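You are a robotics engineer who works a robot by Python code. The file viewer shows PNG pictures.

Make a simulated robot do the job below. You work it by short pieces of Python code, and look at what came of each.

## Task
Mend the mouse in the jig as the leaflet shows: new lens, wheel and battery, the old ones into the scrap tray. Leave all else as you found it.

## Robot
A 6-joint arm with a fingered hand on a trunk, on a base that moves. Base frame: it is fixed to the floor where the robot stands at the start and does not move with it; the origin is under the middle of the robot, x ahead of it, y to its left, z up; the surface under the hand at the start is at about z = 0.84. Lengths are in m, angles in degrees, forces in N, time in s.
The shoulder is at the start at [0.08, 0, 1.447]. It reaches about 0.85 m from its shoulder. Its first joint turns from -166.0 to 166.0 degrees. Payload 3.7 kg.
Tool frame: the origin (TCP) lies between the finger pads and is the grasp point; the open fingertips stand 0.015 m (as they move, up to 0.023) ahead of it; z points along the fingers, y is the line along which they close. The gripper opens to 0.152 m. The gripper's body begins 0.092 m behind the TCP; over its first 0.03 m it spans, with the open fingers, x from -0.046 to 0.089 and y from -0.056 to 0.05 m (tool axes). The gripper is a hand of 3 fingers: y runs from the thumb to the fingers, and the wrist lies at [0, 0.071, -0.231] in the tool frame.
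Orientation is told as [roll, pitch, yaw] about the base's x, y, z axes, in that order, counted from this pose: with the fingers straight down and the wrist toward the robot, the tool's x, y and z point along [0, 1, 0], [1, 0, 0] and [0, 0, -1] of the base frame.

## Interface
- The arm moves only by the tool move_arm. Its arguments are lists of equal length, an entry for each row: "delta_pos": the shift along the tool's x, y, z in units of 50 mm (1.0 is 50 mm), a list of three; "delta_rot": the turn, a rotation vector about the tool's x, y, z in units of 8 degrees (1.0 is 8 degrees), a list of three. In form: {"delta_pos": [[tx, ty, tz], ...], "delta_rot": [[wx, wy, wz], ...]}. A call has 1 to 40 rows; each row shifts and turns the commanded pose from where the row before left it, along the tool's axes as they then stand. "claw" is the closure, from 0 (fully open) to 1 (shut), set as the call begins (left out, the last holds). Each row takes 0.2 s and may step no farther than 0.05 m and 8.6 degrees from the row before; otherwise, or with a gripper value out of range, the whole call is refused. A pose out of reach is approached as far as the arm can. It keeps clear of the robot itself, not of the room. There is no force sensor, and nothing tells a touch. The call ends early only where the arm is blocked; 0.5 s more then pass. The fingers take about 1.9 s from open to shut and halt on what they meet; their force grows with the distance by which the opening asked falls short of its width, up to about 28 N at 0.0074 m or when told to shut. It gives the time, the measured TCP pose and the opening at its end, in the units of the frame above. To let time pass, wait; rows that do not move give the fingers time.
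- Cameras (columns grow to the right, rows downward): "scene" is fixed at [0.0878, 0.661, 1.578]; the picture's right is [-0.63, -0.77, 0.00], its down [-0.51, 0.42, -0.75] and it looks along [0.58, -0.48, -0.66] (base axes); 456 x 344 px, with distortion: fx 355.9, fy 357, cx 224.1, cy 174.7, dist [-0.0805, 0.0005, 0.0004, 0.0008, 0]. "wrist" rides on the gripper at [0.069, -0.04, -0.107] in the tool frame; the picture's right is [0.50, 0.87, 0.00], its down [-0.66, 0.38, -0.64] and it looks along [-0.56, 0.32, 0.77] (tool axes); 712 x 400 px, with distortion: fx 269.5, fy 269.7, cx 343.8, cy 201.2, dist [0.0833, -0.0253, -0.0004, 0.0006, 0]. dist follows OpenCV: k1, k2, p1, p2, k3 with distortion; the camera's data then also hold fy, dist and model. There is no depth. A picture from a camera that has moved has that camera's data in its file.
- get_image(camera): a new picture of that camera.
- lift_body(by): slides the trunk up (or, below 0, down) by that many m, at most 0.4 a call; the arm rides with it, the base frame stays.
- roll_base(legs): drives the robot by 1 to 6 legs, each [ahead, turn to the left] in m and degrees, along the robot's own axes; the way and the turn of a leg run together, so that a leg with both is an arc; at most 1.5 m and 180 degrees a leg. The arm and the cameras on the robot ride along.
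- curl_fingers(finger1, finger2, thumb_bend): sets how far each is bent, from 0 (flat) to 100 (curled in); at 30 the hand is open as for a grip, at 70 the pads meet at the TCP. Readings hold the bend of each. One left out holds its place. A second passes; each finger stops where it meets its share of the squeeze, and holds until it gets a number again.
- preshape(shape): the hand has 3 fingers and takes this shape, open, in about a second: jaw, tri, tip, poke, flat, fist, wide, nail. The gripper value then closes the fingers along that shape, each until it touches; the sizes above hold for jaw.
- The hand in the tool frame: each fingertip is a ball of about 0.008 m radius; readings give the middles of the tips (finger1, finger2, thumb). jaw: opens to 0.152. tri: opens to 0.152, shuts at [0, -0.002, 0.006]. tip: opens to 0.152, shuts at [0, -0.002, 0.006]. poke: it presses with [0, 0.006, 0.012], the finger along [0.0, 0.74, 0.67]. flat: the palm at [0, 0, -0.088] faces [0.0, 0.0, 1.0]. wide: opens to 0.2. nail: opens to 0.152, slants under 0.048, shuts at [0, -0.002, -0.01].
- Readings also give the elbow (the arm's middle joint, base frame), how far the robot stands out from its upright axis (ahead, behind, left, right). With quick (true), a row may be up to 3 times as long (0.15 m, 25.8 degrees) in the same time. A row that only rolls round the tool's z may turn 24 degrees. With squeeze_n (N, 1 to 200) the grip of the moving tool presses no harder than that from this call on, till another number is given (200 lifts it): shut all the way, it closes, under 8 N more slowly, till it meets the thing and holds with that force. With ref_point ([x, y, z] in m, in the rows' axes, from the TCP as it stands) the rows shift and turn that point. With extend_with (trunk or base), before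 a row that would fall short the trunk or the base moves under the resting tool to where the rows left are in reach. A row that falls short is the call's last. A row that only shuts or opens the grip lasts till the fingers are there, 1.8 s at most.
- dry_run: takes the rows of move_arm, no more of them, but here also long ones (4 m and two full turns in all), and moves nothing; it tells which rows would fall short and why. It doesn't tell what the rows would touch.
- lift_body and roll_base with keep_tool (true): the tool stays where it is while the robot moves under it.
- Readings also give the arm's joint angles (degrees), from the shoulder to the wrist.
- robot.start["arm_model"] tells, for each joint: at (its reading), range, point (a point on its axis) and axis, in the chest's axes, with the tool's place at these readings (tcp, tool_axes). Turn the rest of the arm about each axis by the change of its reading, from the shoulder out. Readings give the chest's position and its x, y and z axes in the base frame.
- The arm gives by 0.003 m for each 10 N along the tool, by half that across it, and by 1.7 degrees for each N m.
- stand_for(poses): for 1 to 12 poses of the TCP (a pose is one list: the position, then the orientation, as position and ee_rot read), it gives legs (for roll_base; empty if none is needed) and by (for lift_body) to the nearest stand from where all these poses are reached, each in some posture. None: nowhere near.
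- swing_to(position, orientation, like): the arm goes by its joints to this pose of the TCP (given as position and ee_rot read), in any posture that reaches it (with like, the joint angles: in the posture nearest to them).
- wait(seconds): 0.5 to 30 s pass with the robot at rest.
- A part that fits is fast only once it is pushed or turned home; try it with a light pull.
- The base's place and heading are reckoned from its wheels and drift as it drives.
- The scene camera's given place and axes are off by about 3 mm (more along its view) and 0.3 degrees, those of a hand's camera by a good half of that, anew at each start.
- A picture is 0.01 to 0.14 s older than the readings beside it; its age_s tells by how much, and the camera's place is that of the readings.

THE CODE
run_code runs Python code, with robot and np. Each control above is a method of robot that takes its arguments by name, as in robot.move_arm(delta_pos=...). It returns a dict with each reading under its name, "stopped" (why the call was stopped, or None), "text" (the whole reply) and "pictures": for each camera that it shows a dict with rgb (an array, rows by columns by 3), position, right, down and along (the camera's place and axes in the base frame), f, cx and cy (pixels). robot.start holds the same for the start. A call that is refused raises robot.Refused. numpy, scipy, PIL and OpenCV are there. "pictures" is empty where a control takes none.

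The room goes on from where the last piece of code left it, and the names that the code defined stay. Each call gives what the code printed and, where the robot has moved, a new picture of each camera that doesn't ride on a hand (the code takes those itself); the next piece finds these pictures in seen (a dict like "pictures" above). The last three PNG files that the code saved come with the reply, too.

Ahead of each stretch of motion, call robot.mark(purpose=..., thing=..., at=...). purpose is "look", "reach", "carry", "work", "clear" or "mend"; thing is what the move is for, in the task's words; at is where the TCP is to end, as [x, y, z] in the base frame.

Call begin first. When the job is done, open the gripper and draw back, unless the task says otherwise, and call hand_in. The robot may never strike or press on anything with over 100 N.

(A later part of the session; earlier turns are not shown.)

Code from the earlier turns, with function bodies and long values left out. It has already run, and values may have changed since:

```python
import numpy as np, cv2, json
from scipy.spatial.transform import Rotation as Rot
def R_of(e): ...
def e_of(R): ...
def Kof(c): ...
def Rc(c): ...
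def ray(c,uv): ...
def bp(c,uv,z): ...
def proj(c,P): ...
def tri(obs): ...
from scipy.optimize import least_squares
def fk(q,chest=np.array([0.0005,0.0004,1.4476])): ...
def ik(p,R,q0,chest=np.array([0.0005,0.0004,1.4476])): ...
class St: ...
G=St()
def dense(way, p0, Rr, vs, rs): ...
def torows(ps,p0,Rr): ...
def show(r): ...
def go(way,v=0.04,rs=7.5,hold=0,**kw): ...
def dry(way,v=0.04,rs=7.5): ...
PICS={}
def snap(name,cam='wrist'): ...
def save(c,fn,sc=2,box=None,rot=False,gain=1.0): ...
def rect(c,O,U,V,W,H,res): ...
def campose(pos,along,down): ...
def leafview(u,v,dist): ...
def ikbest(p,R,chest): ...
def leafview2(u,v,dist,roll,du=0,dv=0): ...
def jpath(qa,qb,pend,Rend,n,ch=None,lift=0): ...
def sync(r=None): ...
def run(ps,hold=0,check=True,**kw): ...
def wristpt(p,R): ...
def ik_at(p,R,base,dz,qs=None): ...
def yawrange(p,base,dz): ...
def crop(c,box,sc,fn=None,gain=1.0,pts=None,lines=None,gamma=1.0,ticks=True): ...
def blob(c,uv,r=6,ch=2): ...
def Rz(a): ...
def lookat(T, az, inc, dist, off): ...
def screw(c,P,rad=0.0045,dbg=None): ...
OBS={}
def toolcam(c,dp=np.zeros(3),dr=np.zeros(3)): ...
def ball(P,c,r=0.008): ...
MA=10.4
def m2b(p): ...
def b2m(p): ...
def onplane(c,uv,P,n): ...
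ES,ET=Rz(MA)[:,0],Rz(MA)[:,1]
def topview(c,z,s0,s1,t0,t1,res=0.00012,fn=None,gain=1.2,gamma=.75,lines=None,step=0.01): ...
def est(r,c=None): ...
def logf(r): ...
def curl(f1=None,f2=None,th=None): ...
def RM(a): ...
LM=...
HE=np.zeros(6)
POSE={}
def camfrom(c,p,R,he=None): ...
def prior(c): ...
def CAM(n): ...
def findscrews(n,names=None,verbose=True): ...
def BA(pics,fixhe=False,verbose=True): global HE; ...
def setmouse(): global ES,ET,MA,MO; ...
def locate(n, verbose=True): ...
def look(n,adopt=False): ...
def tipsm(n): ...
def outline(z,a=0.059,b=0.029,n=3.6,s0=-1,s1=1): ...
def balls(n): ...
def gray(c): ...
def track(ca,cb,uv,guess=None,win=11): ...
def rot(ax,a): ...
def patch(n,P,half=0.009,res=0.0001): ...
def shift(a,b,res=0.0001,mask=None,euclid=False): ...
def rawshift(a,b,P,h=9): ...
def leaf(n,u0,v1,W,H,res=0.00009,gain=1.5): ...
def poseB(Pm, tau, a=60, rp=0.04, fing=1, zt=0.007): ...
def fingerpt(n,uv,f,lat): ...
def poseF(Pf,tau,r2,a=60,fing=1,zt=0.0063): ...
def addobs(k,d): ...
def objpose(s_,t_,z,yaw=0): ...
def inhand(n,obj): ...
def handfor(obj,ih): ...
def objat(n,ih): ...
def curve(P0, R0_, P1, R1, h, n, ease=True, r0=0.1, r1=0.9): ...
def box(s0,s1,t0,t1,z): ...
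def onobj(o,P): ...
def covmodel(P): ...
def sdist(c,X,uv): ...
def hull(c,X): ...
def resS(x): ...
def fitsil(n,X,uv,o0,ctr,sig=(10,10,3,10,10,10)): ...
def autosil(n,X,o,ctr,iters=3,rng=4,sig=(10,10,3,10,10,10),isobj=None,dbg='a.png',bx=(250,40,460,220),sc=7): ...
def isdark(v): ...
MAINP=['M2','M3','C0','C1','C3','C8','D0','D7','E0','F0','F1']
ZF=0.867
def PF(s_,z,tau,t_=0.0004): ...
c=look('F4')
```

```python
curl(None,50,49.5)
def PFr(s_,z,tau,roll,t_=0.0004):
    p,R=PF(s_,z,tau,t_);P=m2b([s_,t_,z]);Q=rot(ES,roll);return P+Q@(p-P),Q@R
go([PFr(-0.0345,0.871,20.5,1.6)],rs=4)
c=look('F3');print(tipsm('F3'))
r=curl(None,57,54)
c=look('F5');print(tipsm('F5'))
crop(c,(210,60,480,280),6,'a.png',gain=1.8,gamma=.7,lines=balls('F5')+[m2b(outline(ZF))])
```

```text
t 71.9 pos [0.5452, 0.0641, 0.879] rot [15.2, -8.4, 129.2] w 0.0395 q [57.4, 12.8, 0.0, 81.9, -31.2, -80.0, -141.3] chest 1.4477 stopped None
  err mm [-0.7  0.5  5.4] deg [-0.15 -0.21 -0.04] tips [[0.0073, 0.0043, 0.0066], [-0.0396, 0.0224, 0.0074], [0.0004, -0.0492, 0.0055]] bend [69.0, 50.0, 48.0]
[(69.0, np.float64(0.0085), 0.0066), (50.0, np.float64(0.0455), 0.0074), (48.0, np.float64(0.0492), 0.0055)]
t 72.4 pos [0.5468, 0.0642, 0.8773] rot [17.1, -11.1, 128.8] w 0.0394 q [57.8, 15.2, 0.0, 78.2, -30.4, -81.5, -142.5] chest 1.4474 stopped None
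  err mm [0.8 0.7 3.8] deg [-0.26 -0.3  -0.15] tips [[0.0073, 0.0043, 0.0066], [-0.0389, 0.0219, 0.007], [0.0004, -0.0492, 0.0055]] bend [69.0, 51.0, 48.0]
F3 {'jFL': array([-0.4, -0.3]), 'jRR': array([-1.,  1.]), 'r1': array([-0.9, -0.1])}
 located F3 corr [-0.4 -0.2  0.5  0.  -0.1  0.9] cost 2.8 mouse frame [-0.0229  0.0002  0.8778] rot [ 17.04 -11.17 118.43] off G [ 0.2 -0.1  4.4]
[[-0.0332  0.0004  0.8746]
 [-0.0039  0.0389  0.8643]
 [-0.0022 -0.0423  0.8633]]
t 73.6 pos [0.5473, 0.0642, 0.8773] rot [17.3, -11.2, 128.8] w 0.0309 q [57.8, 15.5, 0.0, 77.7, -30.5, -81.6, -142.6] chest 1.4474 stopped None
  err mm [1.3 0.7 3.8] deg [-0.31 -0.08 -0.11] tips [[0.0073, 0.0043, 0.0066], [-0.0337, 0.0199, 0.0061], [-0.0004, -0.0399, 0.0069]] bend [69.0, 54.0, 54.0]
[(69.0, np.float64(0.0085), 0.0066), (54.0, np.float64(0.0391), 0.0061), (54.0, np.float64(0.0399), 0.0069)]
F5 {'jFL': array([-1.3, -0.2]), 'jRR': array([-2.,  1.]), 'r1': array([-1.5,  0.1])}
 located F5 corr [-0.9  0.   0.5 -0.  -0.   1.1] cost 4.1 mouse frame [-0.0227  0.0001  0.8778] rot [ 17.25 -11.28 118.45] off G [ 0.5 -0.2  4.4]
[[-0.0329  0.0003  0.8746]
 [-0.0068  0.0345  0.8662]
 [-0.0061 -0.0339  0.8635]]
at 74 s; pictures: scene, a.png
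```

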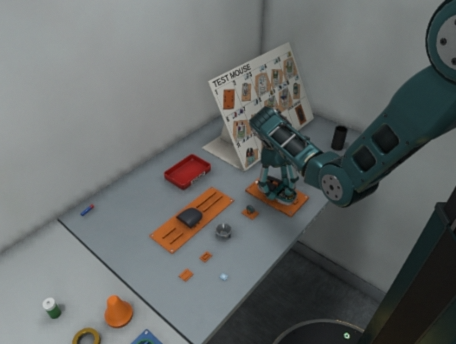

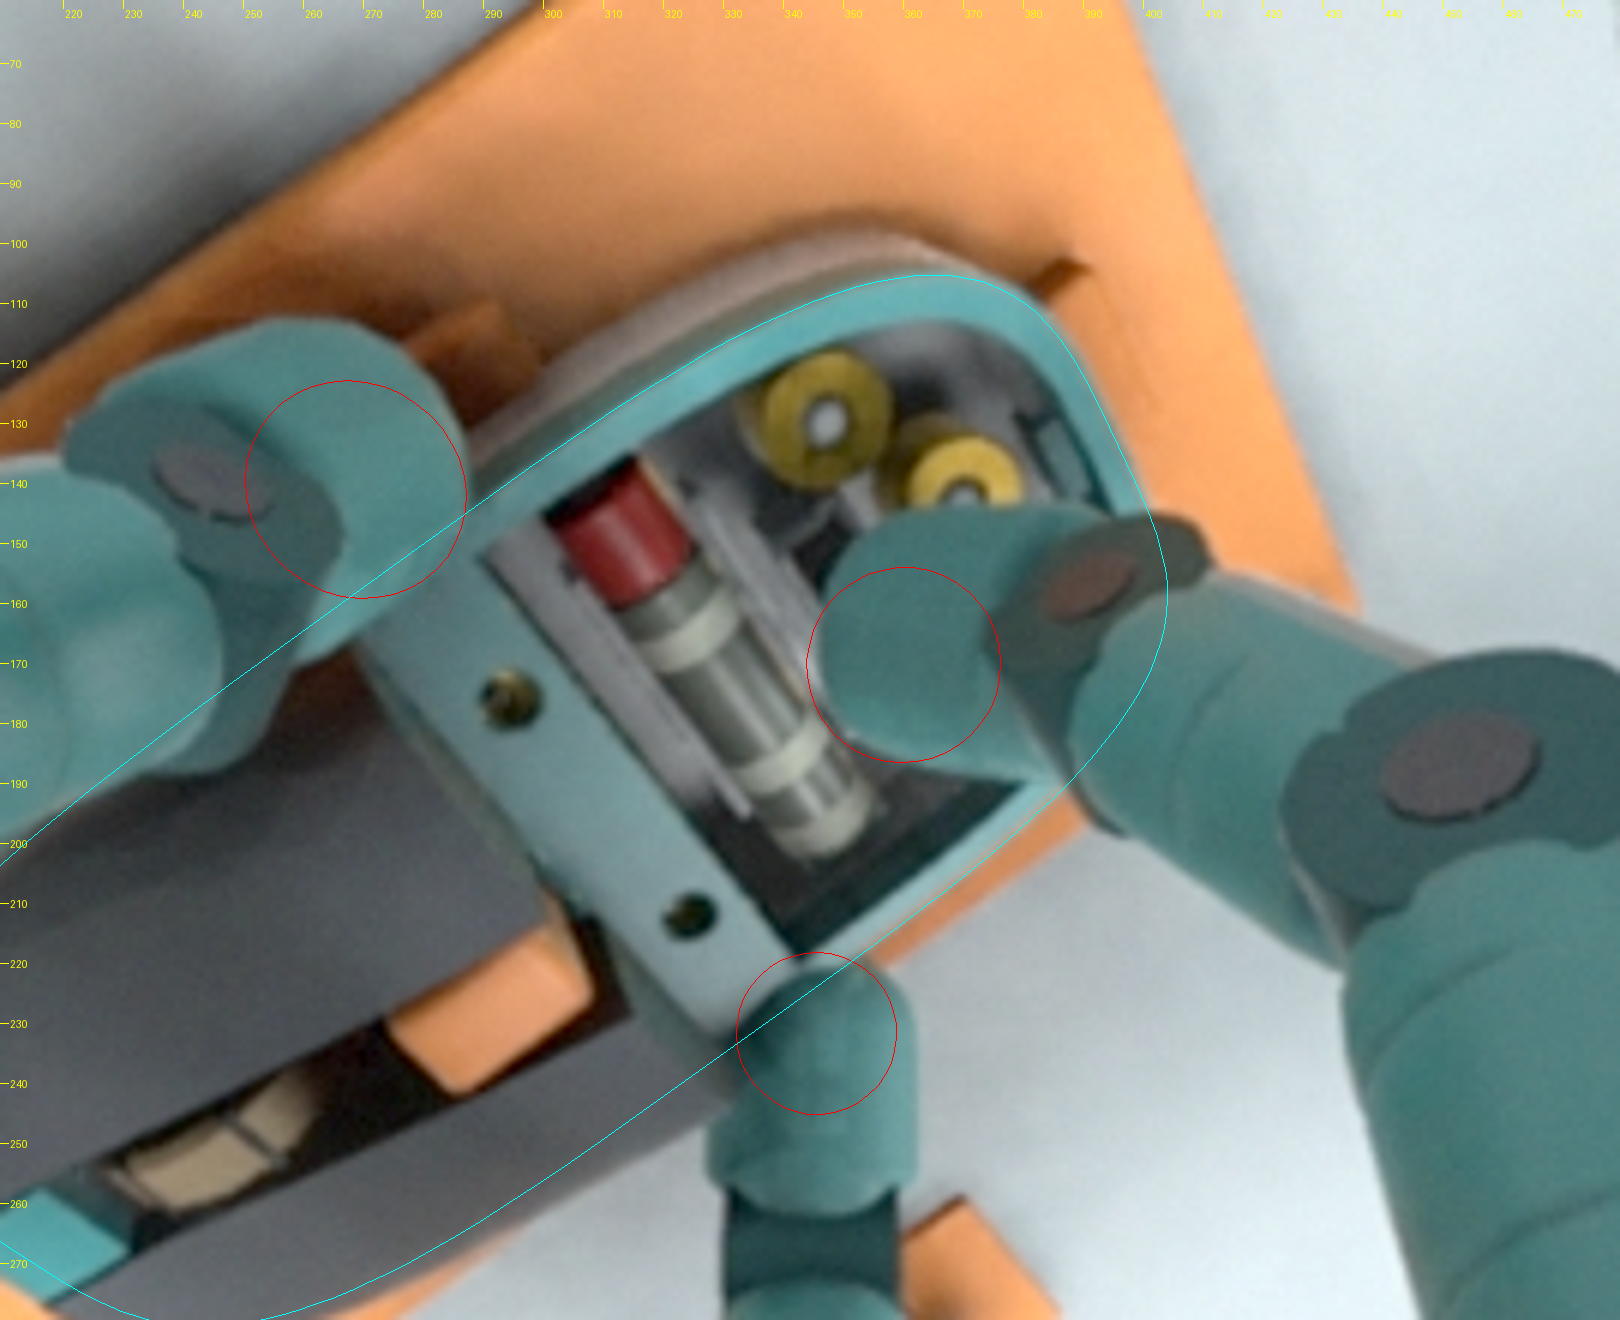

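```python
B=PFr(-0.035,0.871,15.5,1.6)
robot.mark(purpose='work',thing='mouse frame',at=B[0].tolist())
r=go([B],rs=1.7);logf(r)
c=look('F6');print(tipsm('F6'))
crop(c,(190,60,460,300),6,'a.png',gain=1.8,gamma=.7,lines=balls('F6')+[m2b(outline(ZF))])
```

```text
t 74.7 pos [0.5461, 0.0636, 0.8792] rot [12.8, -8.8, 129.4] w 0.0315 q [58.8, 11.8, 0.0, 84.0, -28.9, -79.2, -142.2] chest 1.4474 stopped None
  err mm [0.8 0.2 4.7] deg [-0.27 -0.11 -0.18] tips [[0.0073, 0.0043, 0.0066], [-0.0336, 0.0206, 0.0063], [0.0, -0.0412, 0.0067]] bend [69.0, 54.0, 53.0]
[(69.0, np.float64(0.0085), 0.0066), (54.0, np.float64(0.0394), 0.0063), (53.0, np.float64(0.0412), 0.0067)]
F6 {'jRR': array([-1.3,  1.3]), 'r1': array([-0.8, -0.6])}
 located F6 corr [-0.5 -0.3  0.6  0.6 -0.4  0.8] cost 3.1 mouse frame [-0.0242 -0.0001  0.8787] rot [ 12.77  -8.83 119.11] off G [-0.2 -0.4  4.3]
[[-0.0341  0.0001  0.8746]
 [-0.0077  0.0348  0.8685]
 [-0.0062 -0.0355  0.8659]]
at 75 s; pictures: scene, a.png
```

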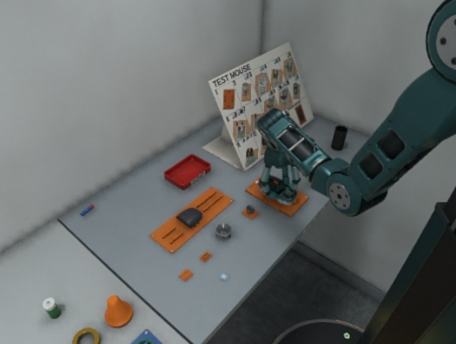

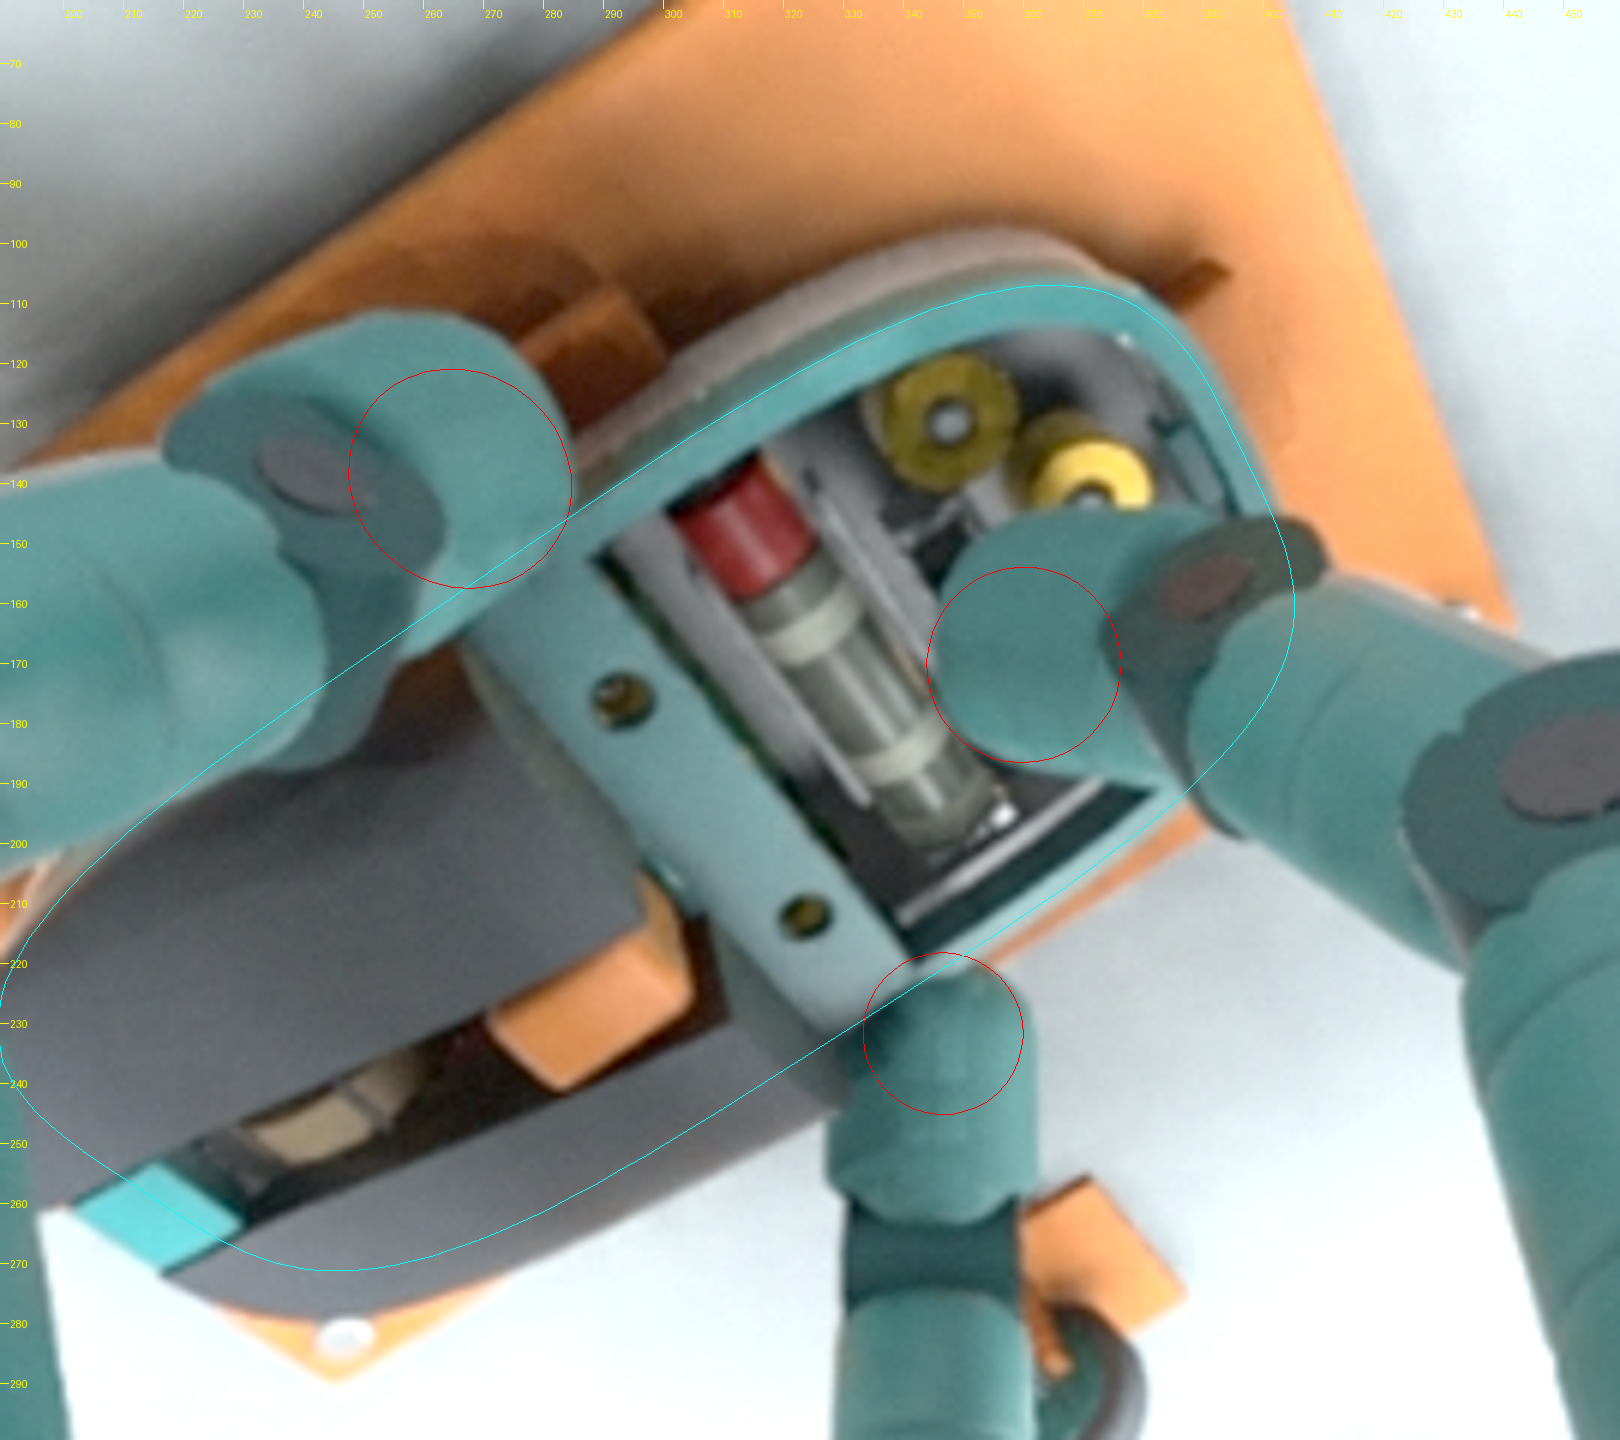

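```python
robot.mark(purpose='carry',thing='mouse frame',at=(G.p+[0,0,.025]).tolist())
r=go([(G.p+[0,0,0.011],G.R,0.0025)]);logf(r)
c=look('F7');print(tipsm('F7'))
crop(c,(190,60,460,300),6,'a.png',gain=1.6,gamma=.7,lines=[m2b(outline(0.860))])
```

```text
t 76.2 pos [0.5455, 0.0637, 0.885] rot [12.6, -8.8, 129.5] w 0.0299 q [58.9, 11.2, 0.0, 86.2, -28.6, -80.5, -142.9] chest 1.4486 stopped None
  err mm [ 0.2  0.3 -0.5] deg [-0.14 -0.27 -0.11] tips [[0.0076, 0.0041, 0.0067], [-0.0344, 0.0198, 0.0058], [0.0004, -0.0398, 0.0075]] bend [69.0, 53.0, 55.0]
[(69.0, np.float64(0.0086), 0.0067), (53.0, np.float64(0.0397), 0.0058), (55.0, np.float64(0.0398), 0.0075)]
F7 {'jRR': array([-0.9,  1.3]), 'r1': array([-0.9,  0.4])}
 located F7 corr [-0.6 -0.2  0.   0.1  0.1  1.1] cost 1.9 mouse frame [-0.0253  0.0005  0.8848] rot [ 12.56  -8.8  119.18] off G [-1.5 -0.1 -0.7]
[[-0.0354  0.0003  0.8806]
 [-0.0076  0.0351  0.8748]
 [-0.0085 -0.0339  0.8716]]
at 76 s; pictures: scene, a.png
```

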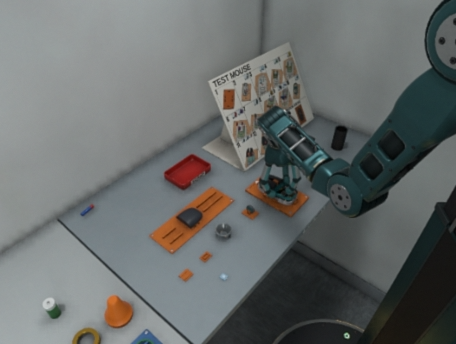

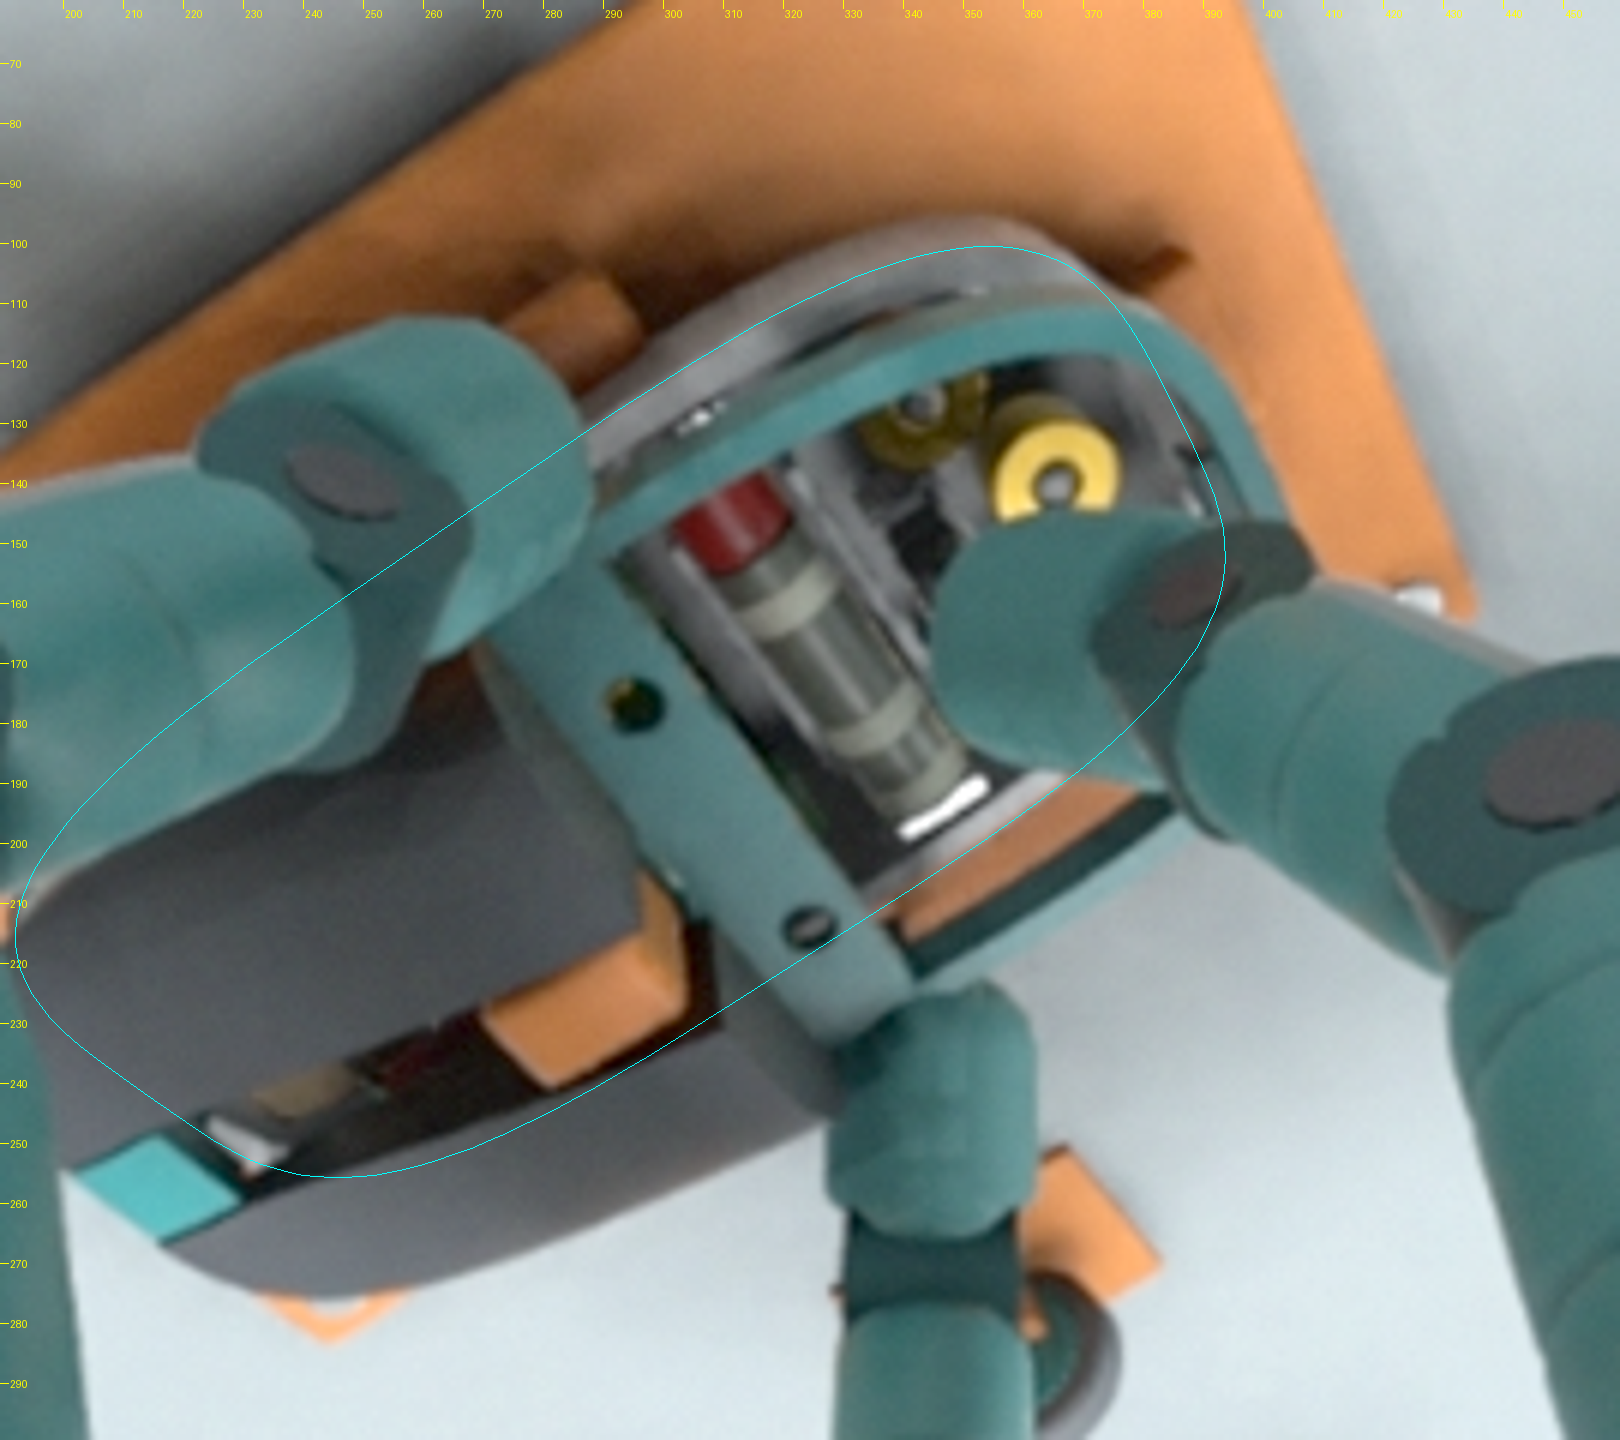

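```python
r=go([(G.p+[0,0,0.026]+0.001*ES,G.R,0.009)]);logf(r)
c=look('F8');print(tipsm('F8'));save(c,'b.png',2,gain=1.2)
crop(c,(190,60,460,300),6,'a.png',gain=1.6,gamma=.7,lines=[m2b(outline(0.860))])
crop(CAM('F1'),(195,150,345,255),10,'c.png',gain=1.6,gamma=.7)
```

```text
t 77.1 pos [0.5451, 0.0626, 0.9112] rot [12.5, -8.7, 129.4] w 0.028 q [59.0, 11.4, 0.0, 91.4, -28.3, -85.2, -145.5] chest 1.4486 stopped None
  err mm [-1.2 -1.  -0.3] deg [-0.15 -0.4  -0.23] tips [[0.0076, 0.0041, 0.0067], [-0.0358, 0.0214, 0.0054], [-0.0009, -0.0378, 0.0076]] bend [69.0, 52.0, 56.0]
[(69.0, np.float64(0.0086), 0.0067), (52.0, np.float64(0.0417), 0.0054), (56.0, np.float64(0.0378), 0.0076)]
F8 {'jRR': array([-1.7,  0.2]), 'r1': array([-1.7,  1. ])}
 located F8 corr [-1.   0.4 -0.4 -0.3  0.8  1.4] cost 5.3 mouse frame [-0.025  -0.0003  0.9105] rot [ 12.51  -8.72 119.13] off G [-1.9 -1.  -0.9]
[[-0.035  -0.0004  0.9063]
 [-0.0067  0.0364  0.9009]
 [-0.008  -0.0323  0.8972]]
at 77 s; pictures: scene, b.png, a.png, c.png
```

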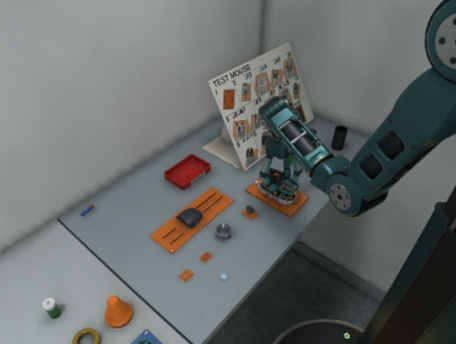

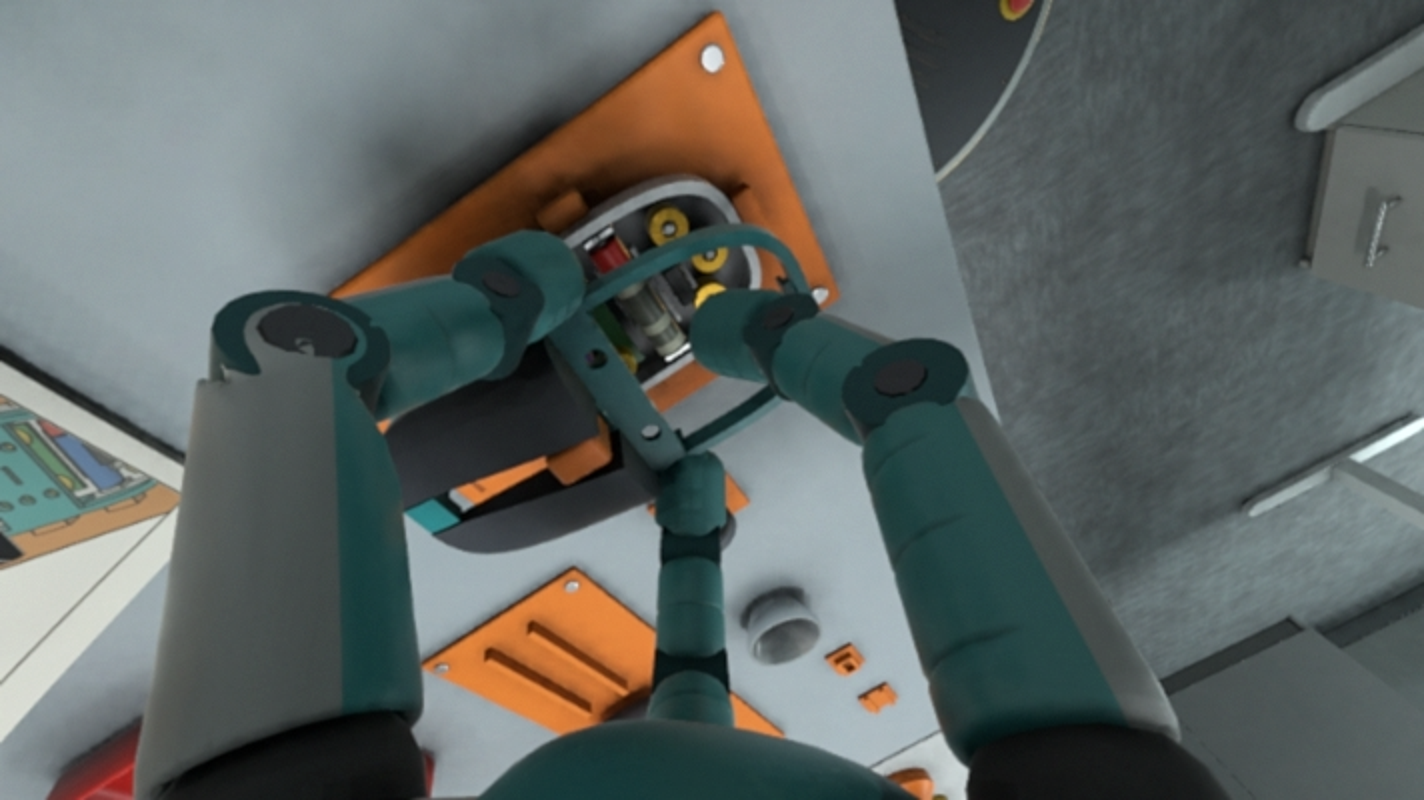

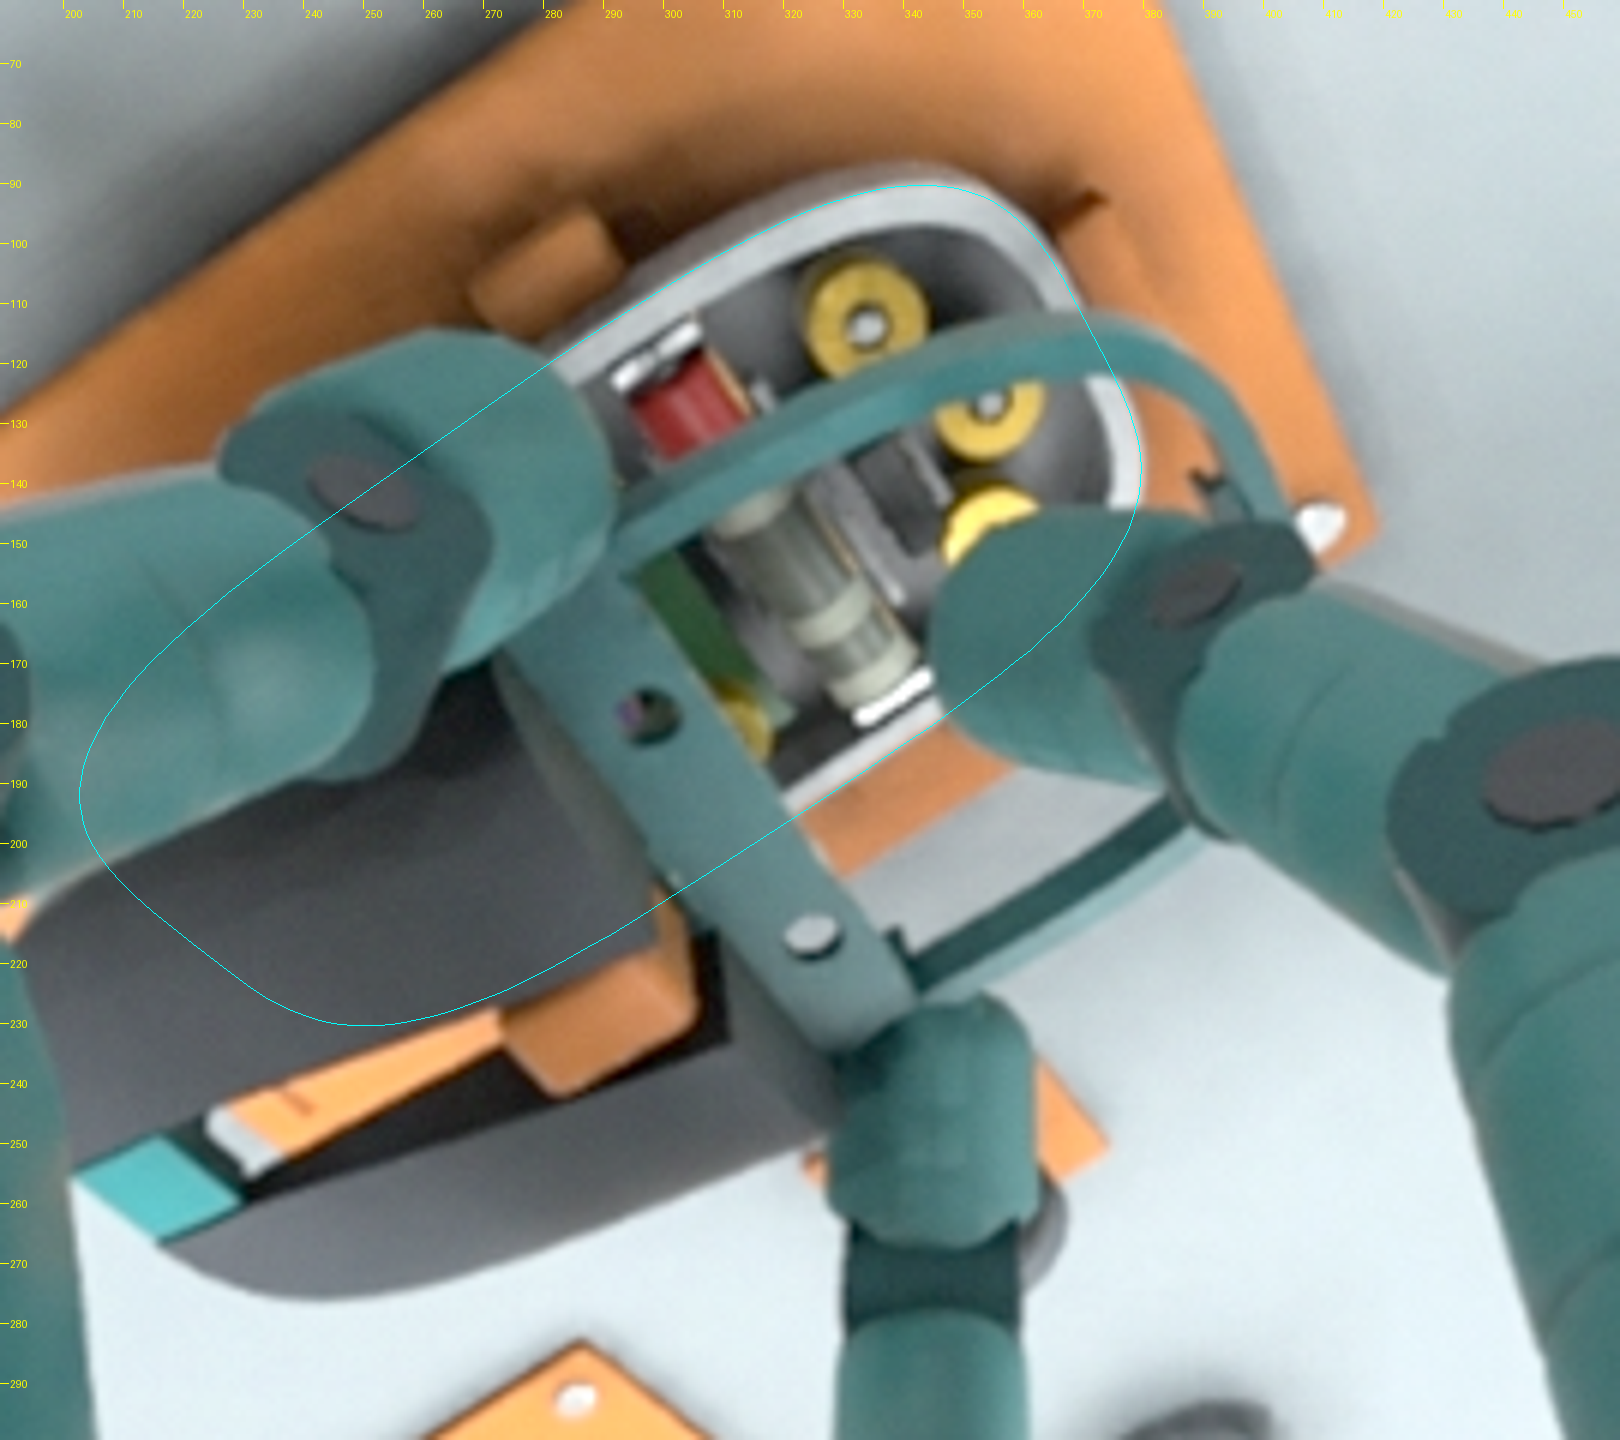

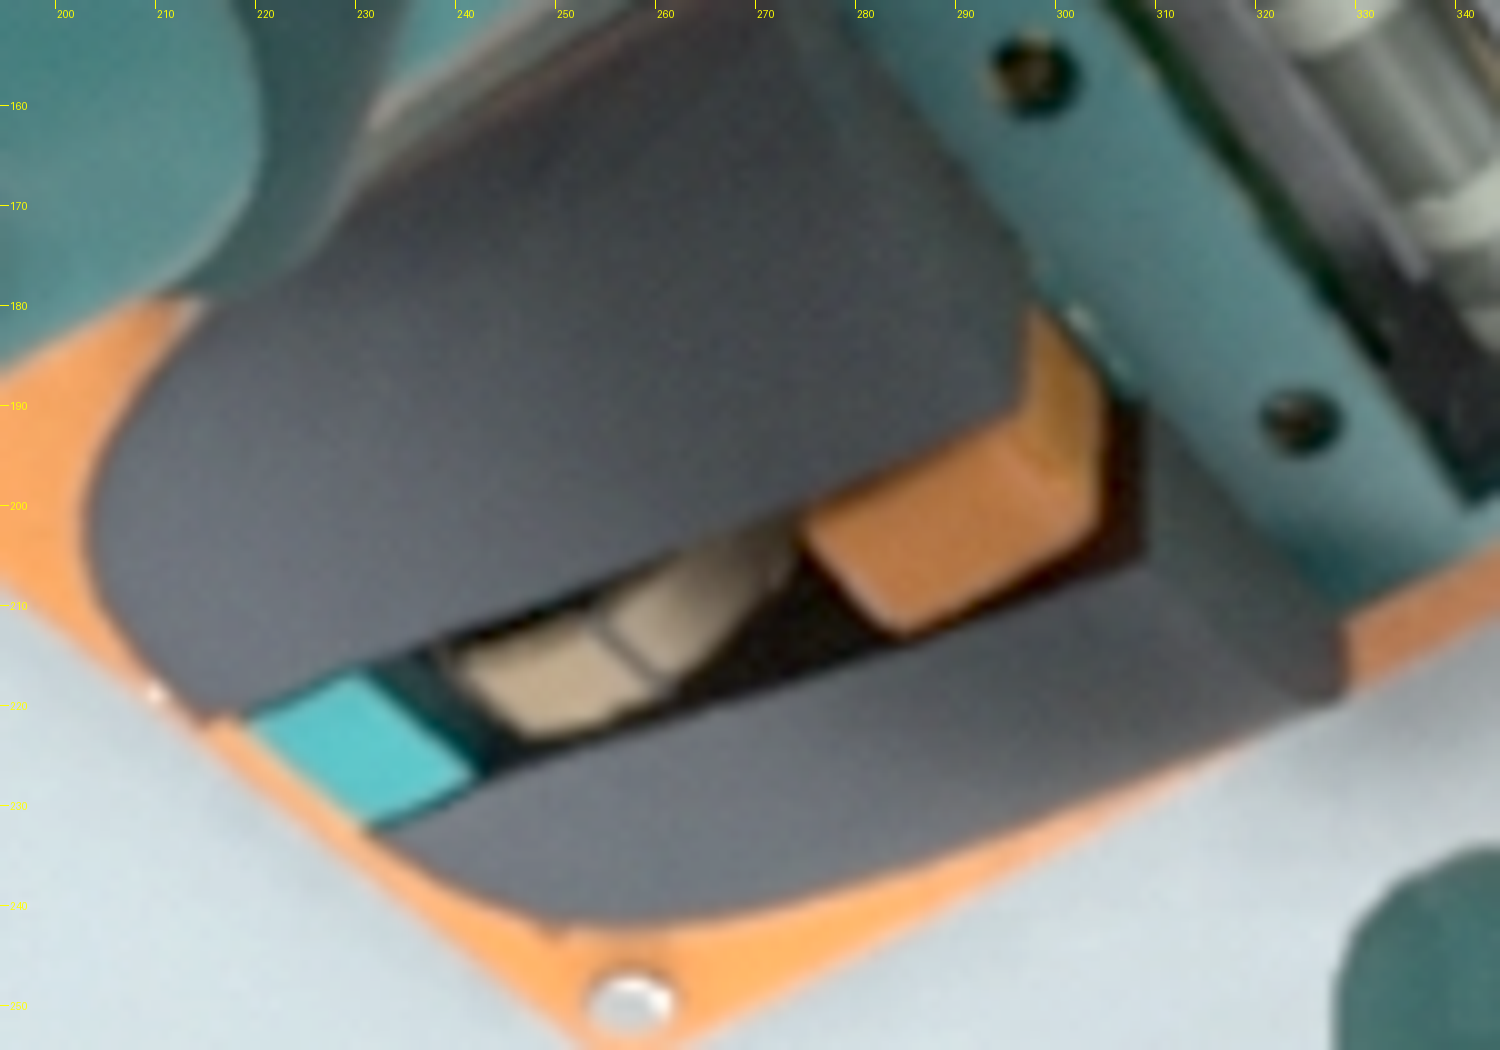

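```python
for nm,a,b in [('nRR',(274.3,216.8),(229.8,216.3)),('nRL',(286,222.8),(242.3,226.8)),('nFL',(281,229.5),(230.5,232.5)),('nFR',(268.8,223.3),(218.5,221.5)),('dFL',(302.3,202),(284.5,213.3))]:
    P,e=tri([(CAM('F0'),a),(CAM('F1'),b)]);print(nm,b2m(P),e)
def pnp(n,model,uv,o0,sig=(10,10,10,15,15,15),ctr=(0,0,0)):
    c=CAM(n);ks=[k for k in uv];X=np.array([model[k] for k in ks]);Uv=np.array([uv[k] for k in ks],float);ctr=np.array(ctr)
    def un(x): R=o0[1]@Rot.from_rotvec(np.radians(x[3:])).as_matrix();return o0[0]+o0[1]@(ctr+x[:3]*1e-3)-R@ctr,R
    f=lambda x:np.r_[((proj(c,onobj(un(x),X))-Uv)/0.4).ravel(),x/np.array(sig)]
    s_=least_squares(f,np.zeros(6),loss='soft_l1',f_scale=2);o=un(s_.x)
    print('pnp',n,'res px',np.abs(s_.fun[:-6]).max().round(1)*.4,'sd',np.sqrt(np.diag(np.linalg.inv(s_.jac.T@s_.jac))).round(2),'pose',b2m(o[0]),Rot.from_matrix(Rz(MA).T@o[1]).as_euler('xyz',degrees=True).round(2));return o
def ostr(o): return b2m(o[0]),Rot.from_matrix(Rz(MA).T@o[1]).as_euler('xyz',degrees=True).round(2)
uvF1={'hR':(298,157.2),'hL':(324.6,191.7),'cR':(293.6,135.3),'cL':(341.7,200.2),'dFR':(274.6,201.6),'dFL':(284.5,213.3),'nRR':(229.8,216.3),'nRL':(242.3,226.8),'nFL':(230.5,232.5),'nFR':(218.5,221.5)}
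zF={'hR':-.0005,'hL':-.0005,'cR':0,'cL':0,'dFR':.0148,'dFL':.0148,'nRR':.0075,'nRL':.0075,'nFL':.0075,'nFR':.0075}
FRM={k:b2m(bp(CAM('F1'),[uvF1[k]],ZF+zF[k])[0])-[0,0.0002,ZF] for k in uvF1};print(FRM)
uvF8={'hR':(297.6,178.7),'hL':(324.7,214.7),'cR':(293,155.3),'cL':(342.3,224.7),'dFR':(272.7,231.7),'dFL':(282.5,242.5),'nRR':(215.7,248.8),'nRL':(230.2,259.2),'nFL':(216,266.7),'nFR':(201.7,255.5)}
oF=pnp('F8',FRM,uvF8,objpose(0,0,0.9));IHf=inhand('F8',oF)
G.p,G.R=POSE['F8'][0].copy(),POSE['F8'][1].copy()
FrRest=objpose(0.1045,0.147,0.851+0.007)
Hf=handfor(FrRest,IHf);print(b2m(Hf[0]),e_of(Hf[1]))
Pth=curve(G.p,G.R,Hf[0]+[0,0,.012],Hf[1],(0.01,0.045),9)
dry(Pth+[Hf],v=.05,rs=8.5);print(np.array([b2m(p) for p,_ in Pth]))
```

```text
nRR [ 0.0539 -0.0032  0.8662] [array([0. , 0.3]), array([ 0.1, -0.4])]
nRL [0.051  0.0054 0.8704] [array([0. , 0.1]), array([ 0. , -0.1])]
nFL [0.0602 0.0051 0.8697] [array([0. , 0.3]), array([ 0.1, -0.3])]
nFR [ 0.0613 -0.0044  0.8672] [array([0. , 0.4]), array([ 0.2, -0.5])]
dFL [0.017  0.0044 0.8825] [array([-0., -0.]), array([-0.,  0.])]
{'hR': array([-0.0048, -0.0137, -0.0005]), 'hL': array([-0.0045,  0.0142, -0.0005]), 'cR': array([-0.0105, -0.0254,  0.    ]), 'cL': array([-0.0101,  0.0255,  0.    ]), 'dFR': array([ 0.0166, -0.0049,  0.0148]), 'dFL': array([0.0173, 0.0046, 0.0148]), 'nRR': array([ 0.048 , -0.0071,  0.0075]), 'nRL': array([0.048 , 0.003 , 0.0075]), 'nFL': array([0.0566, 0.0025, 0.0075]), 'nFR': array([ 0.0558, -0.0078,  0.0075])}
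pnp F8 res px 1.56 sd [0.21 0.32 0.5  0.71 0.42 0.23] pose [-0.0012  0.0006  0.9015] [-1.22  1.86 -2.69]
[0.0805 0.1448 0.8662] [ 10.2609  -8.7693 132.531 ]
10 every row is in reach
fingertips at the last pose, as now bent (base frame): [[0.613, 0.223, 0.862], [0.633, 0.265, 0.858], [0.647, 0.198, 0.854]]
[[-0.0213  0.0047  0.9135]
 [-0.0116  0.018   0.9156]
 [ 0.0024  0.0373  0.9166]
 [ 0.019   0.0602  0.9159]
 [ 0.0365  0.0843  0.9135]
 [ 0.0532  0.1072  0.9088]
 [ 0.0672  0.1265  0.9015]
 [ 0.0769  0.1398  0.8915]
 [ 0.0805  0.1448  0.8782]]
at 77 s; pictures: scene
```

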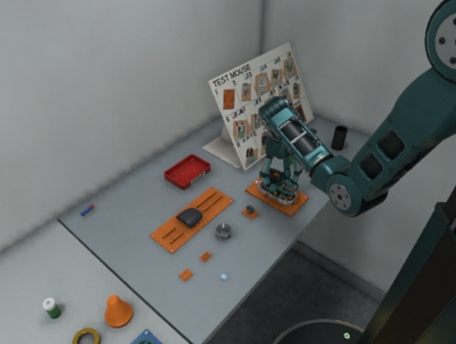

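```python
import inspect
print(FRM); print(uvF8); print(IHf)
print(G.p,G.R); print(G.last.keys())
c=look('F9')
save(c['rgb'],'F9.png') if isinstance(c,dict) else print(type(c))
```

```text
{'hR': array([-0.0048, -0.0137, -0.0005]), 'hL': array([-0.0045,  0.0142, -0.0005]), 'cR': array([-0.0105, -0.0254,  0.    ]), 'cL': array([-0.0101,  0.0255,  0.    ]), 'dFR': array([ 0.0166, -0.0049,  0.0148]), 'dFL': array([0.0173, 0.0046, 0.0148]), 'nRR': array([ 0.048 , -0.0071,  0.0075]), 'nRL': array([0.048 , 0.003 , 0.0075]), 'nFL': array([0.0566, 0.0025, 0.0075]), 'nFR': array([ 0.0558, -0.0078,  0.0075])}
{'hR': (297.6, 178.7), 'hL': (324.7, 214.7), 'cR': (293, 155.3), 'cL': (342.3, 224.7), 'dFR': (272.7, 231.7), 'dFL': (282.5, 242.5), 'nRR': (215.7, 248.8), 'nRL': (230.2, 259.2), 'nFL': (216, 266.7), 'nFR': (201.7, 255.5)}
(array([-0.0223, -0.012 ,  0.0025]), array([[-0.8187, -0.5465,  0.176 ],
       [-0.5258,  0.8368,  0.1525],
       [-0.2306,  0.0323, -0.9725]]))
[0.5443 0.0626 0.9105] [[-0.7322 -0.629  -0.2612]
 [-0.6465  0.7625 -0.0237]
 [ 0.2141  0.1515 -0.965 ]]
dict_keys(['stopped', 'text', 'clock', 'position', 'ee_rot', 'grip_width', 'shape', 'bend', 'fingertips', 'joint angles', 'elbow', "joints allow a turn about the tool's z of", 'trunk travel left (down, up)', 'robot x, y, heading', 'stands out', 'chest position', 'chest axes', 'pictures'])
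F9 {'jRR': array([-1.6,  0.2]), 'r1': array([-1.7,  1. ])}
 located F9 corr [-1.   0.3 -0.4 -0.3  0.8  1.3] cost 5.2 mouse frame [-0.025  -0.0003  0.9105] rot [ 12.51  -8.72 119.13] off G [ 0. -0.  0.]
at 77 s; pictures: F9.png
```

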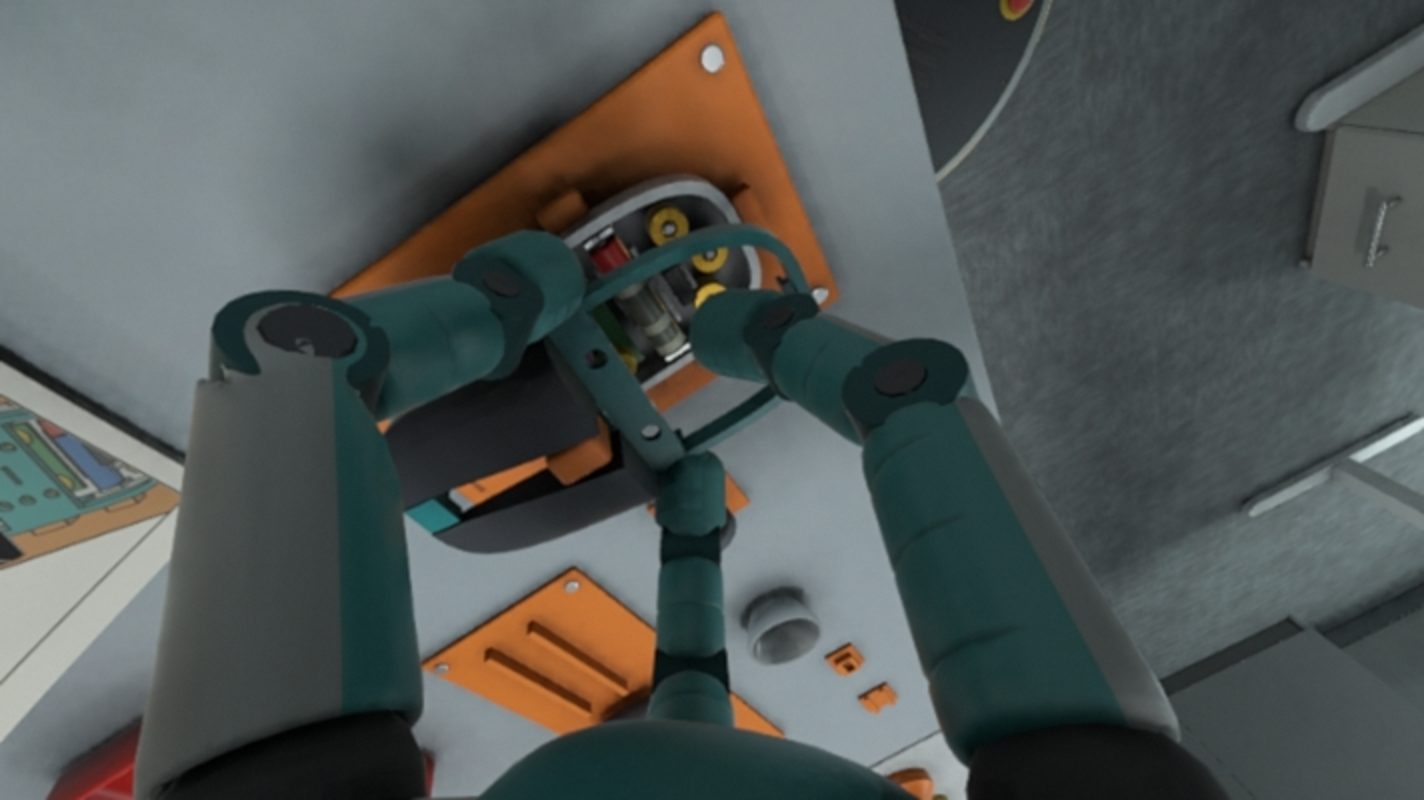

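```python
print(uvF1, zF); print(list(PICS.keys())); print(list(POSE.keys()))
print(ostr(objat('F8',IHf)))
c=CAM('F9'); crop(c,(180,90,440,290),5,'a.png',gain=1.3,gamma=0.7)
c=CAM('F1'); crop(c,(180,90,440,290),5,'b.png',gain=1.3,gamma=0.7)
print(Hf, FrRest); print(len(Pth))
```

```text
{'hR': (298, 157.2), 'hL': (324.6, 191.7), 'cR': (293.6, 135.3), 'cL': (341.7, 200.2), 'dFR': (274.6, 201.6), 'dFL': (284.5, 213.3), 'nRR': (229.8, 216.3), 'nRL': (242.3, 226.8), 'nFL': (230.5, 232.5), 'nFR': (218.5, 221.5)} {'hR': -0.0005, 'hL': -0.0005, 'cR': 0, 'cL': 0, 'dFR': 0.0148, 'dFL': 0.0148, 'nRR': 0.0075, 'nRL': 0.0075, 'nFL': 0.0075, 'nFR': 0.0075}
['L1', 'L2', 'L3', 'M1', 'M2', 'M3', 'C0', 'C1', 'C2', 'C3', 'C4', 'C5', 'C6', 'S6', 'C7', 'C8', 'C9', 'C10', 'C11', 'C12', 'C13', 'C14', 'C15', 'D0', 'D1', 'D2', 'D3', 'S7', 'D4', 'D5', 'D6', 'D7', 'E0', 'E1', 'E2', 'E3', 'E4', 'E5', 'F0', 'F1', 'F2', 'F3', 'F4', 'F5', 'F6', 'F7', 'F8', 'F9']
['M2', 'M3', 'C0', 'C1', 'C3', 'C4', 'C5', 'C6', 'C7', 'C8', 'C9', 'C10', 'C11', 'C12', 'C13', 'C14', 'C15', 'D0', 'D1', 'D2', 'D3', 'D4', 'D5', 'D6', 'D7', 'E0', 'E1', 'E2', 'E3', 'E4', 'E5', 'F0', 'F1', 'F2', 'F3', 'F4', 'F5', 'F6', 'F7', 'F8', 'F9']
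(array([-0.0012,  0.0006,  0.9015]), array([-1.22,  1.86, -2.69]))
(array([0.6219, 0.2243, 0.8662]), array([[-0.7068, -0.6681, -0.2327],
       [-0.6852,  0.7283, -0.0099],
       [ 0.176 ,  0.1525, -0.9725]])) (array([0.6451, 0.2308, 0.858 ]), array([[ 0.9836, -0.1803,  0.    ],
       [ 0.1803,  0.9836,  0.    ],
       [ 0.    ,  0.    ,  1.    ]]))
9
at 77 s; pictures: a.png, b.png
```

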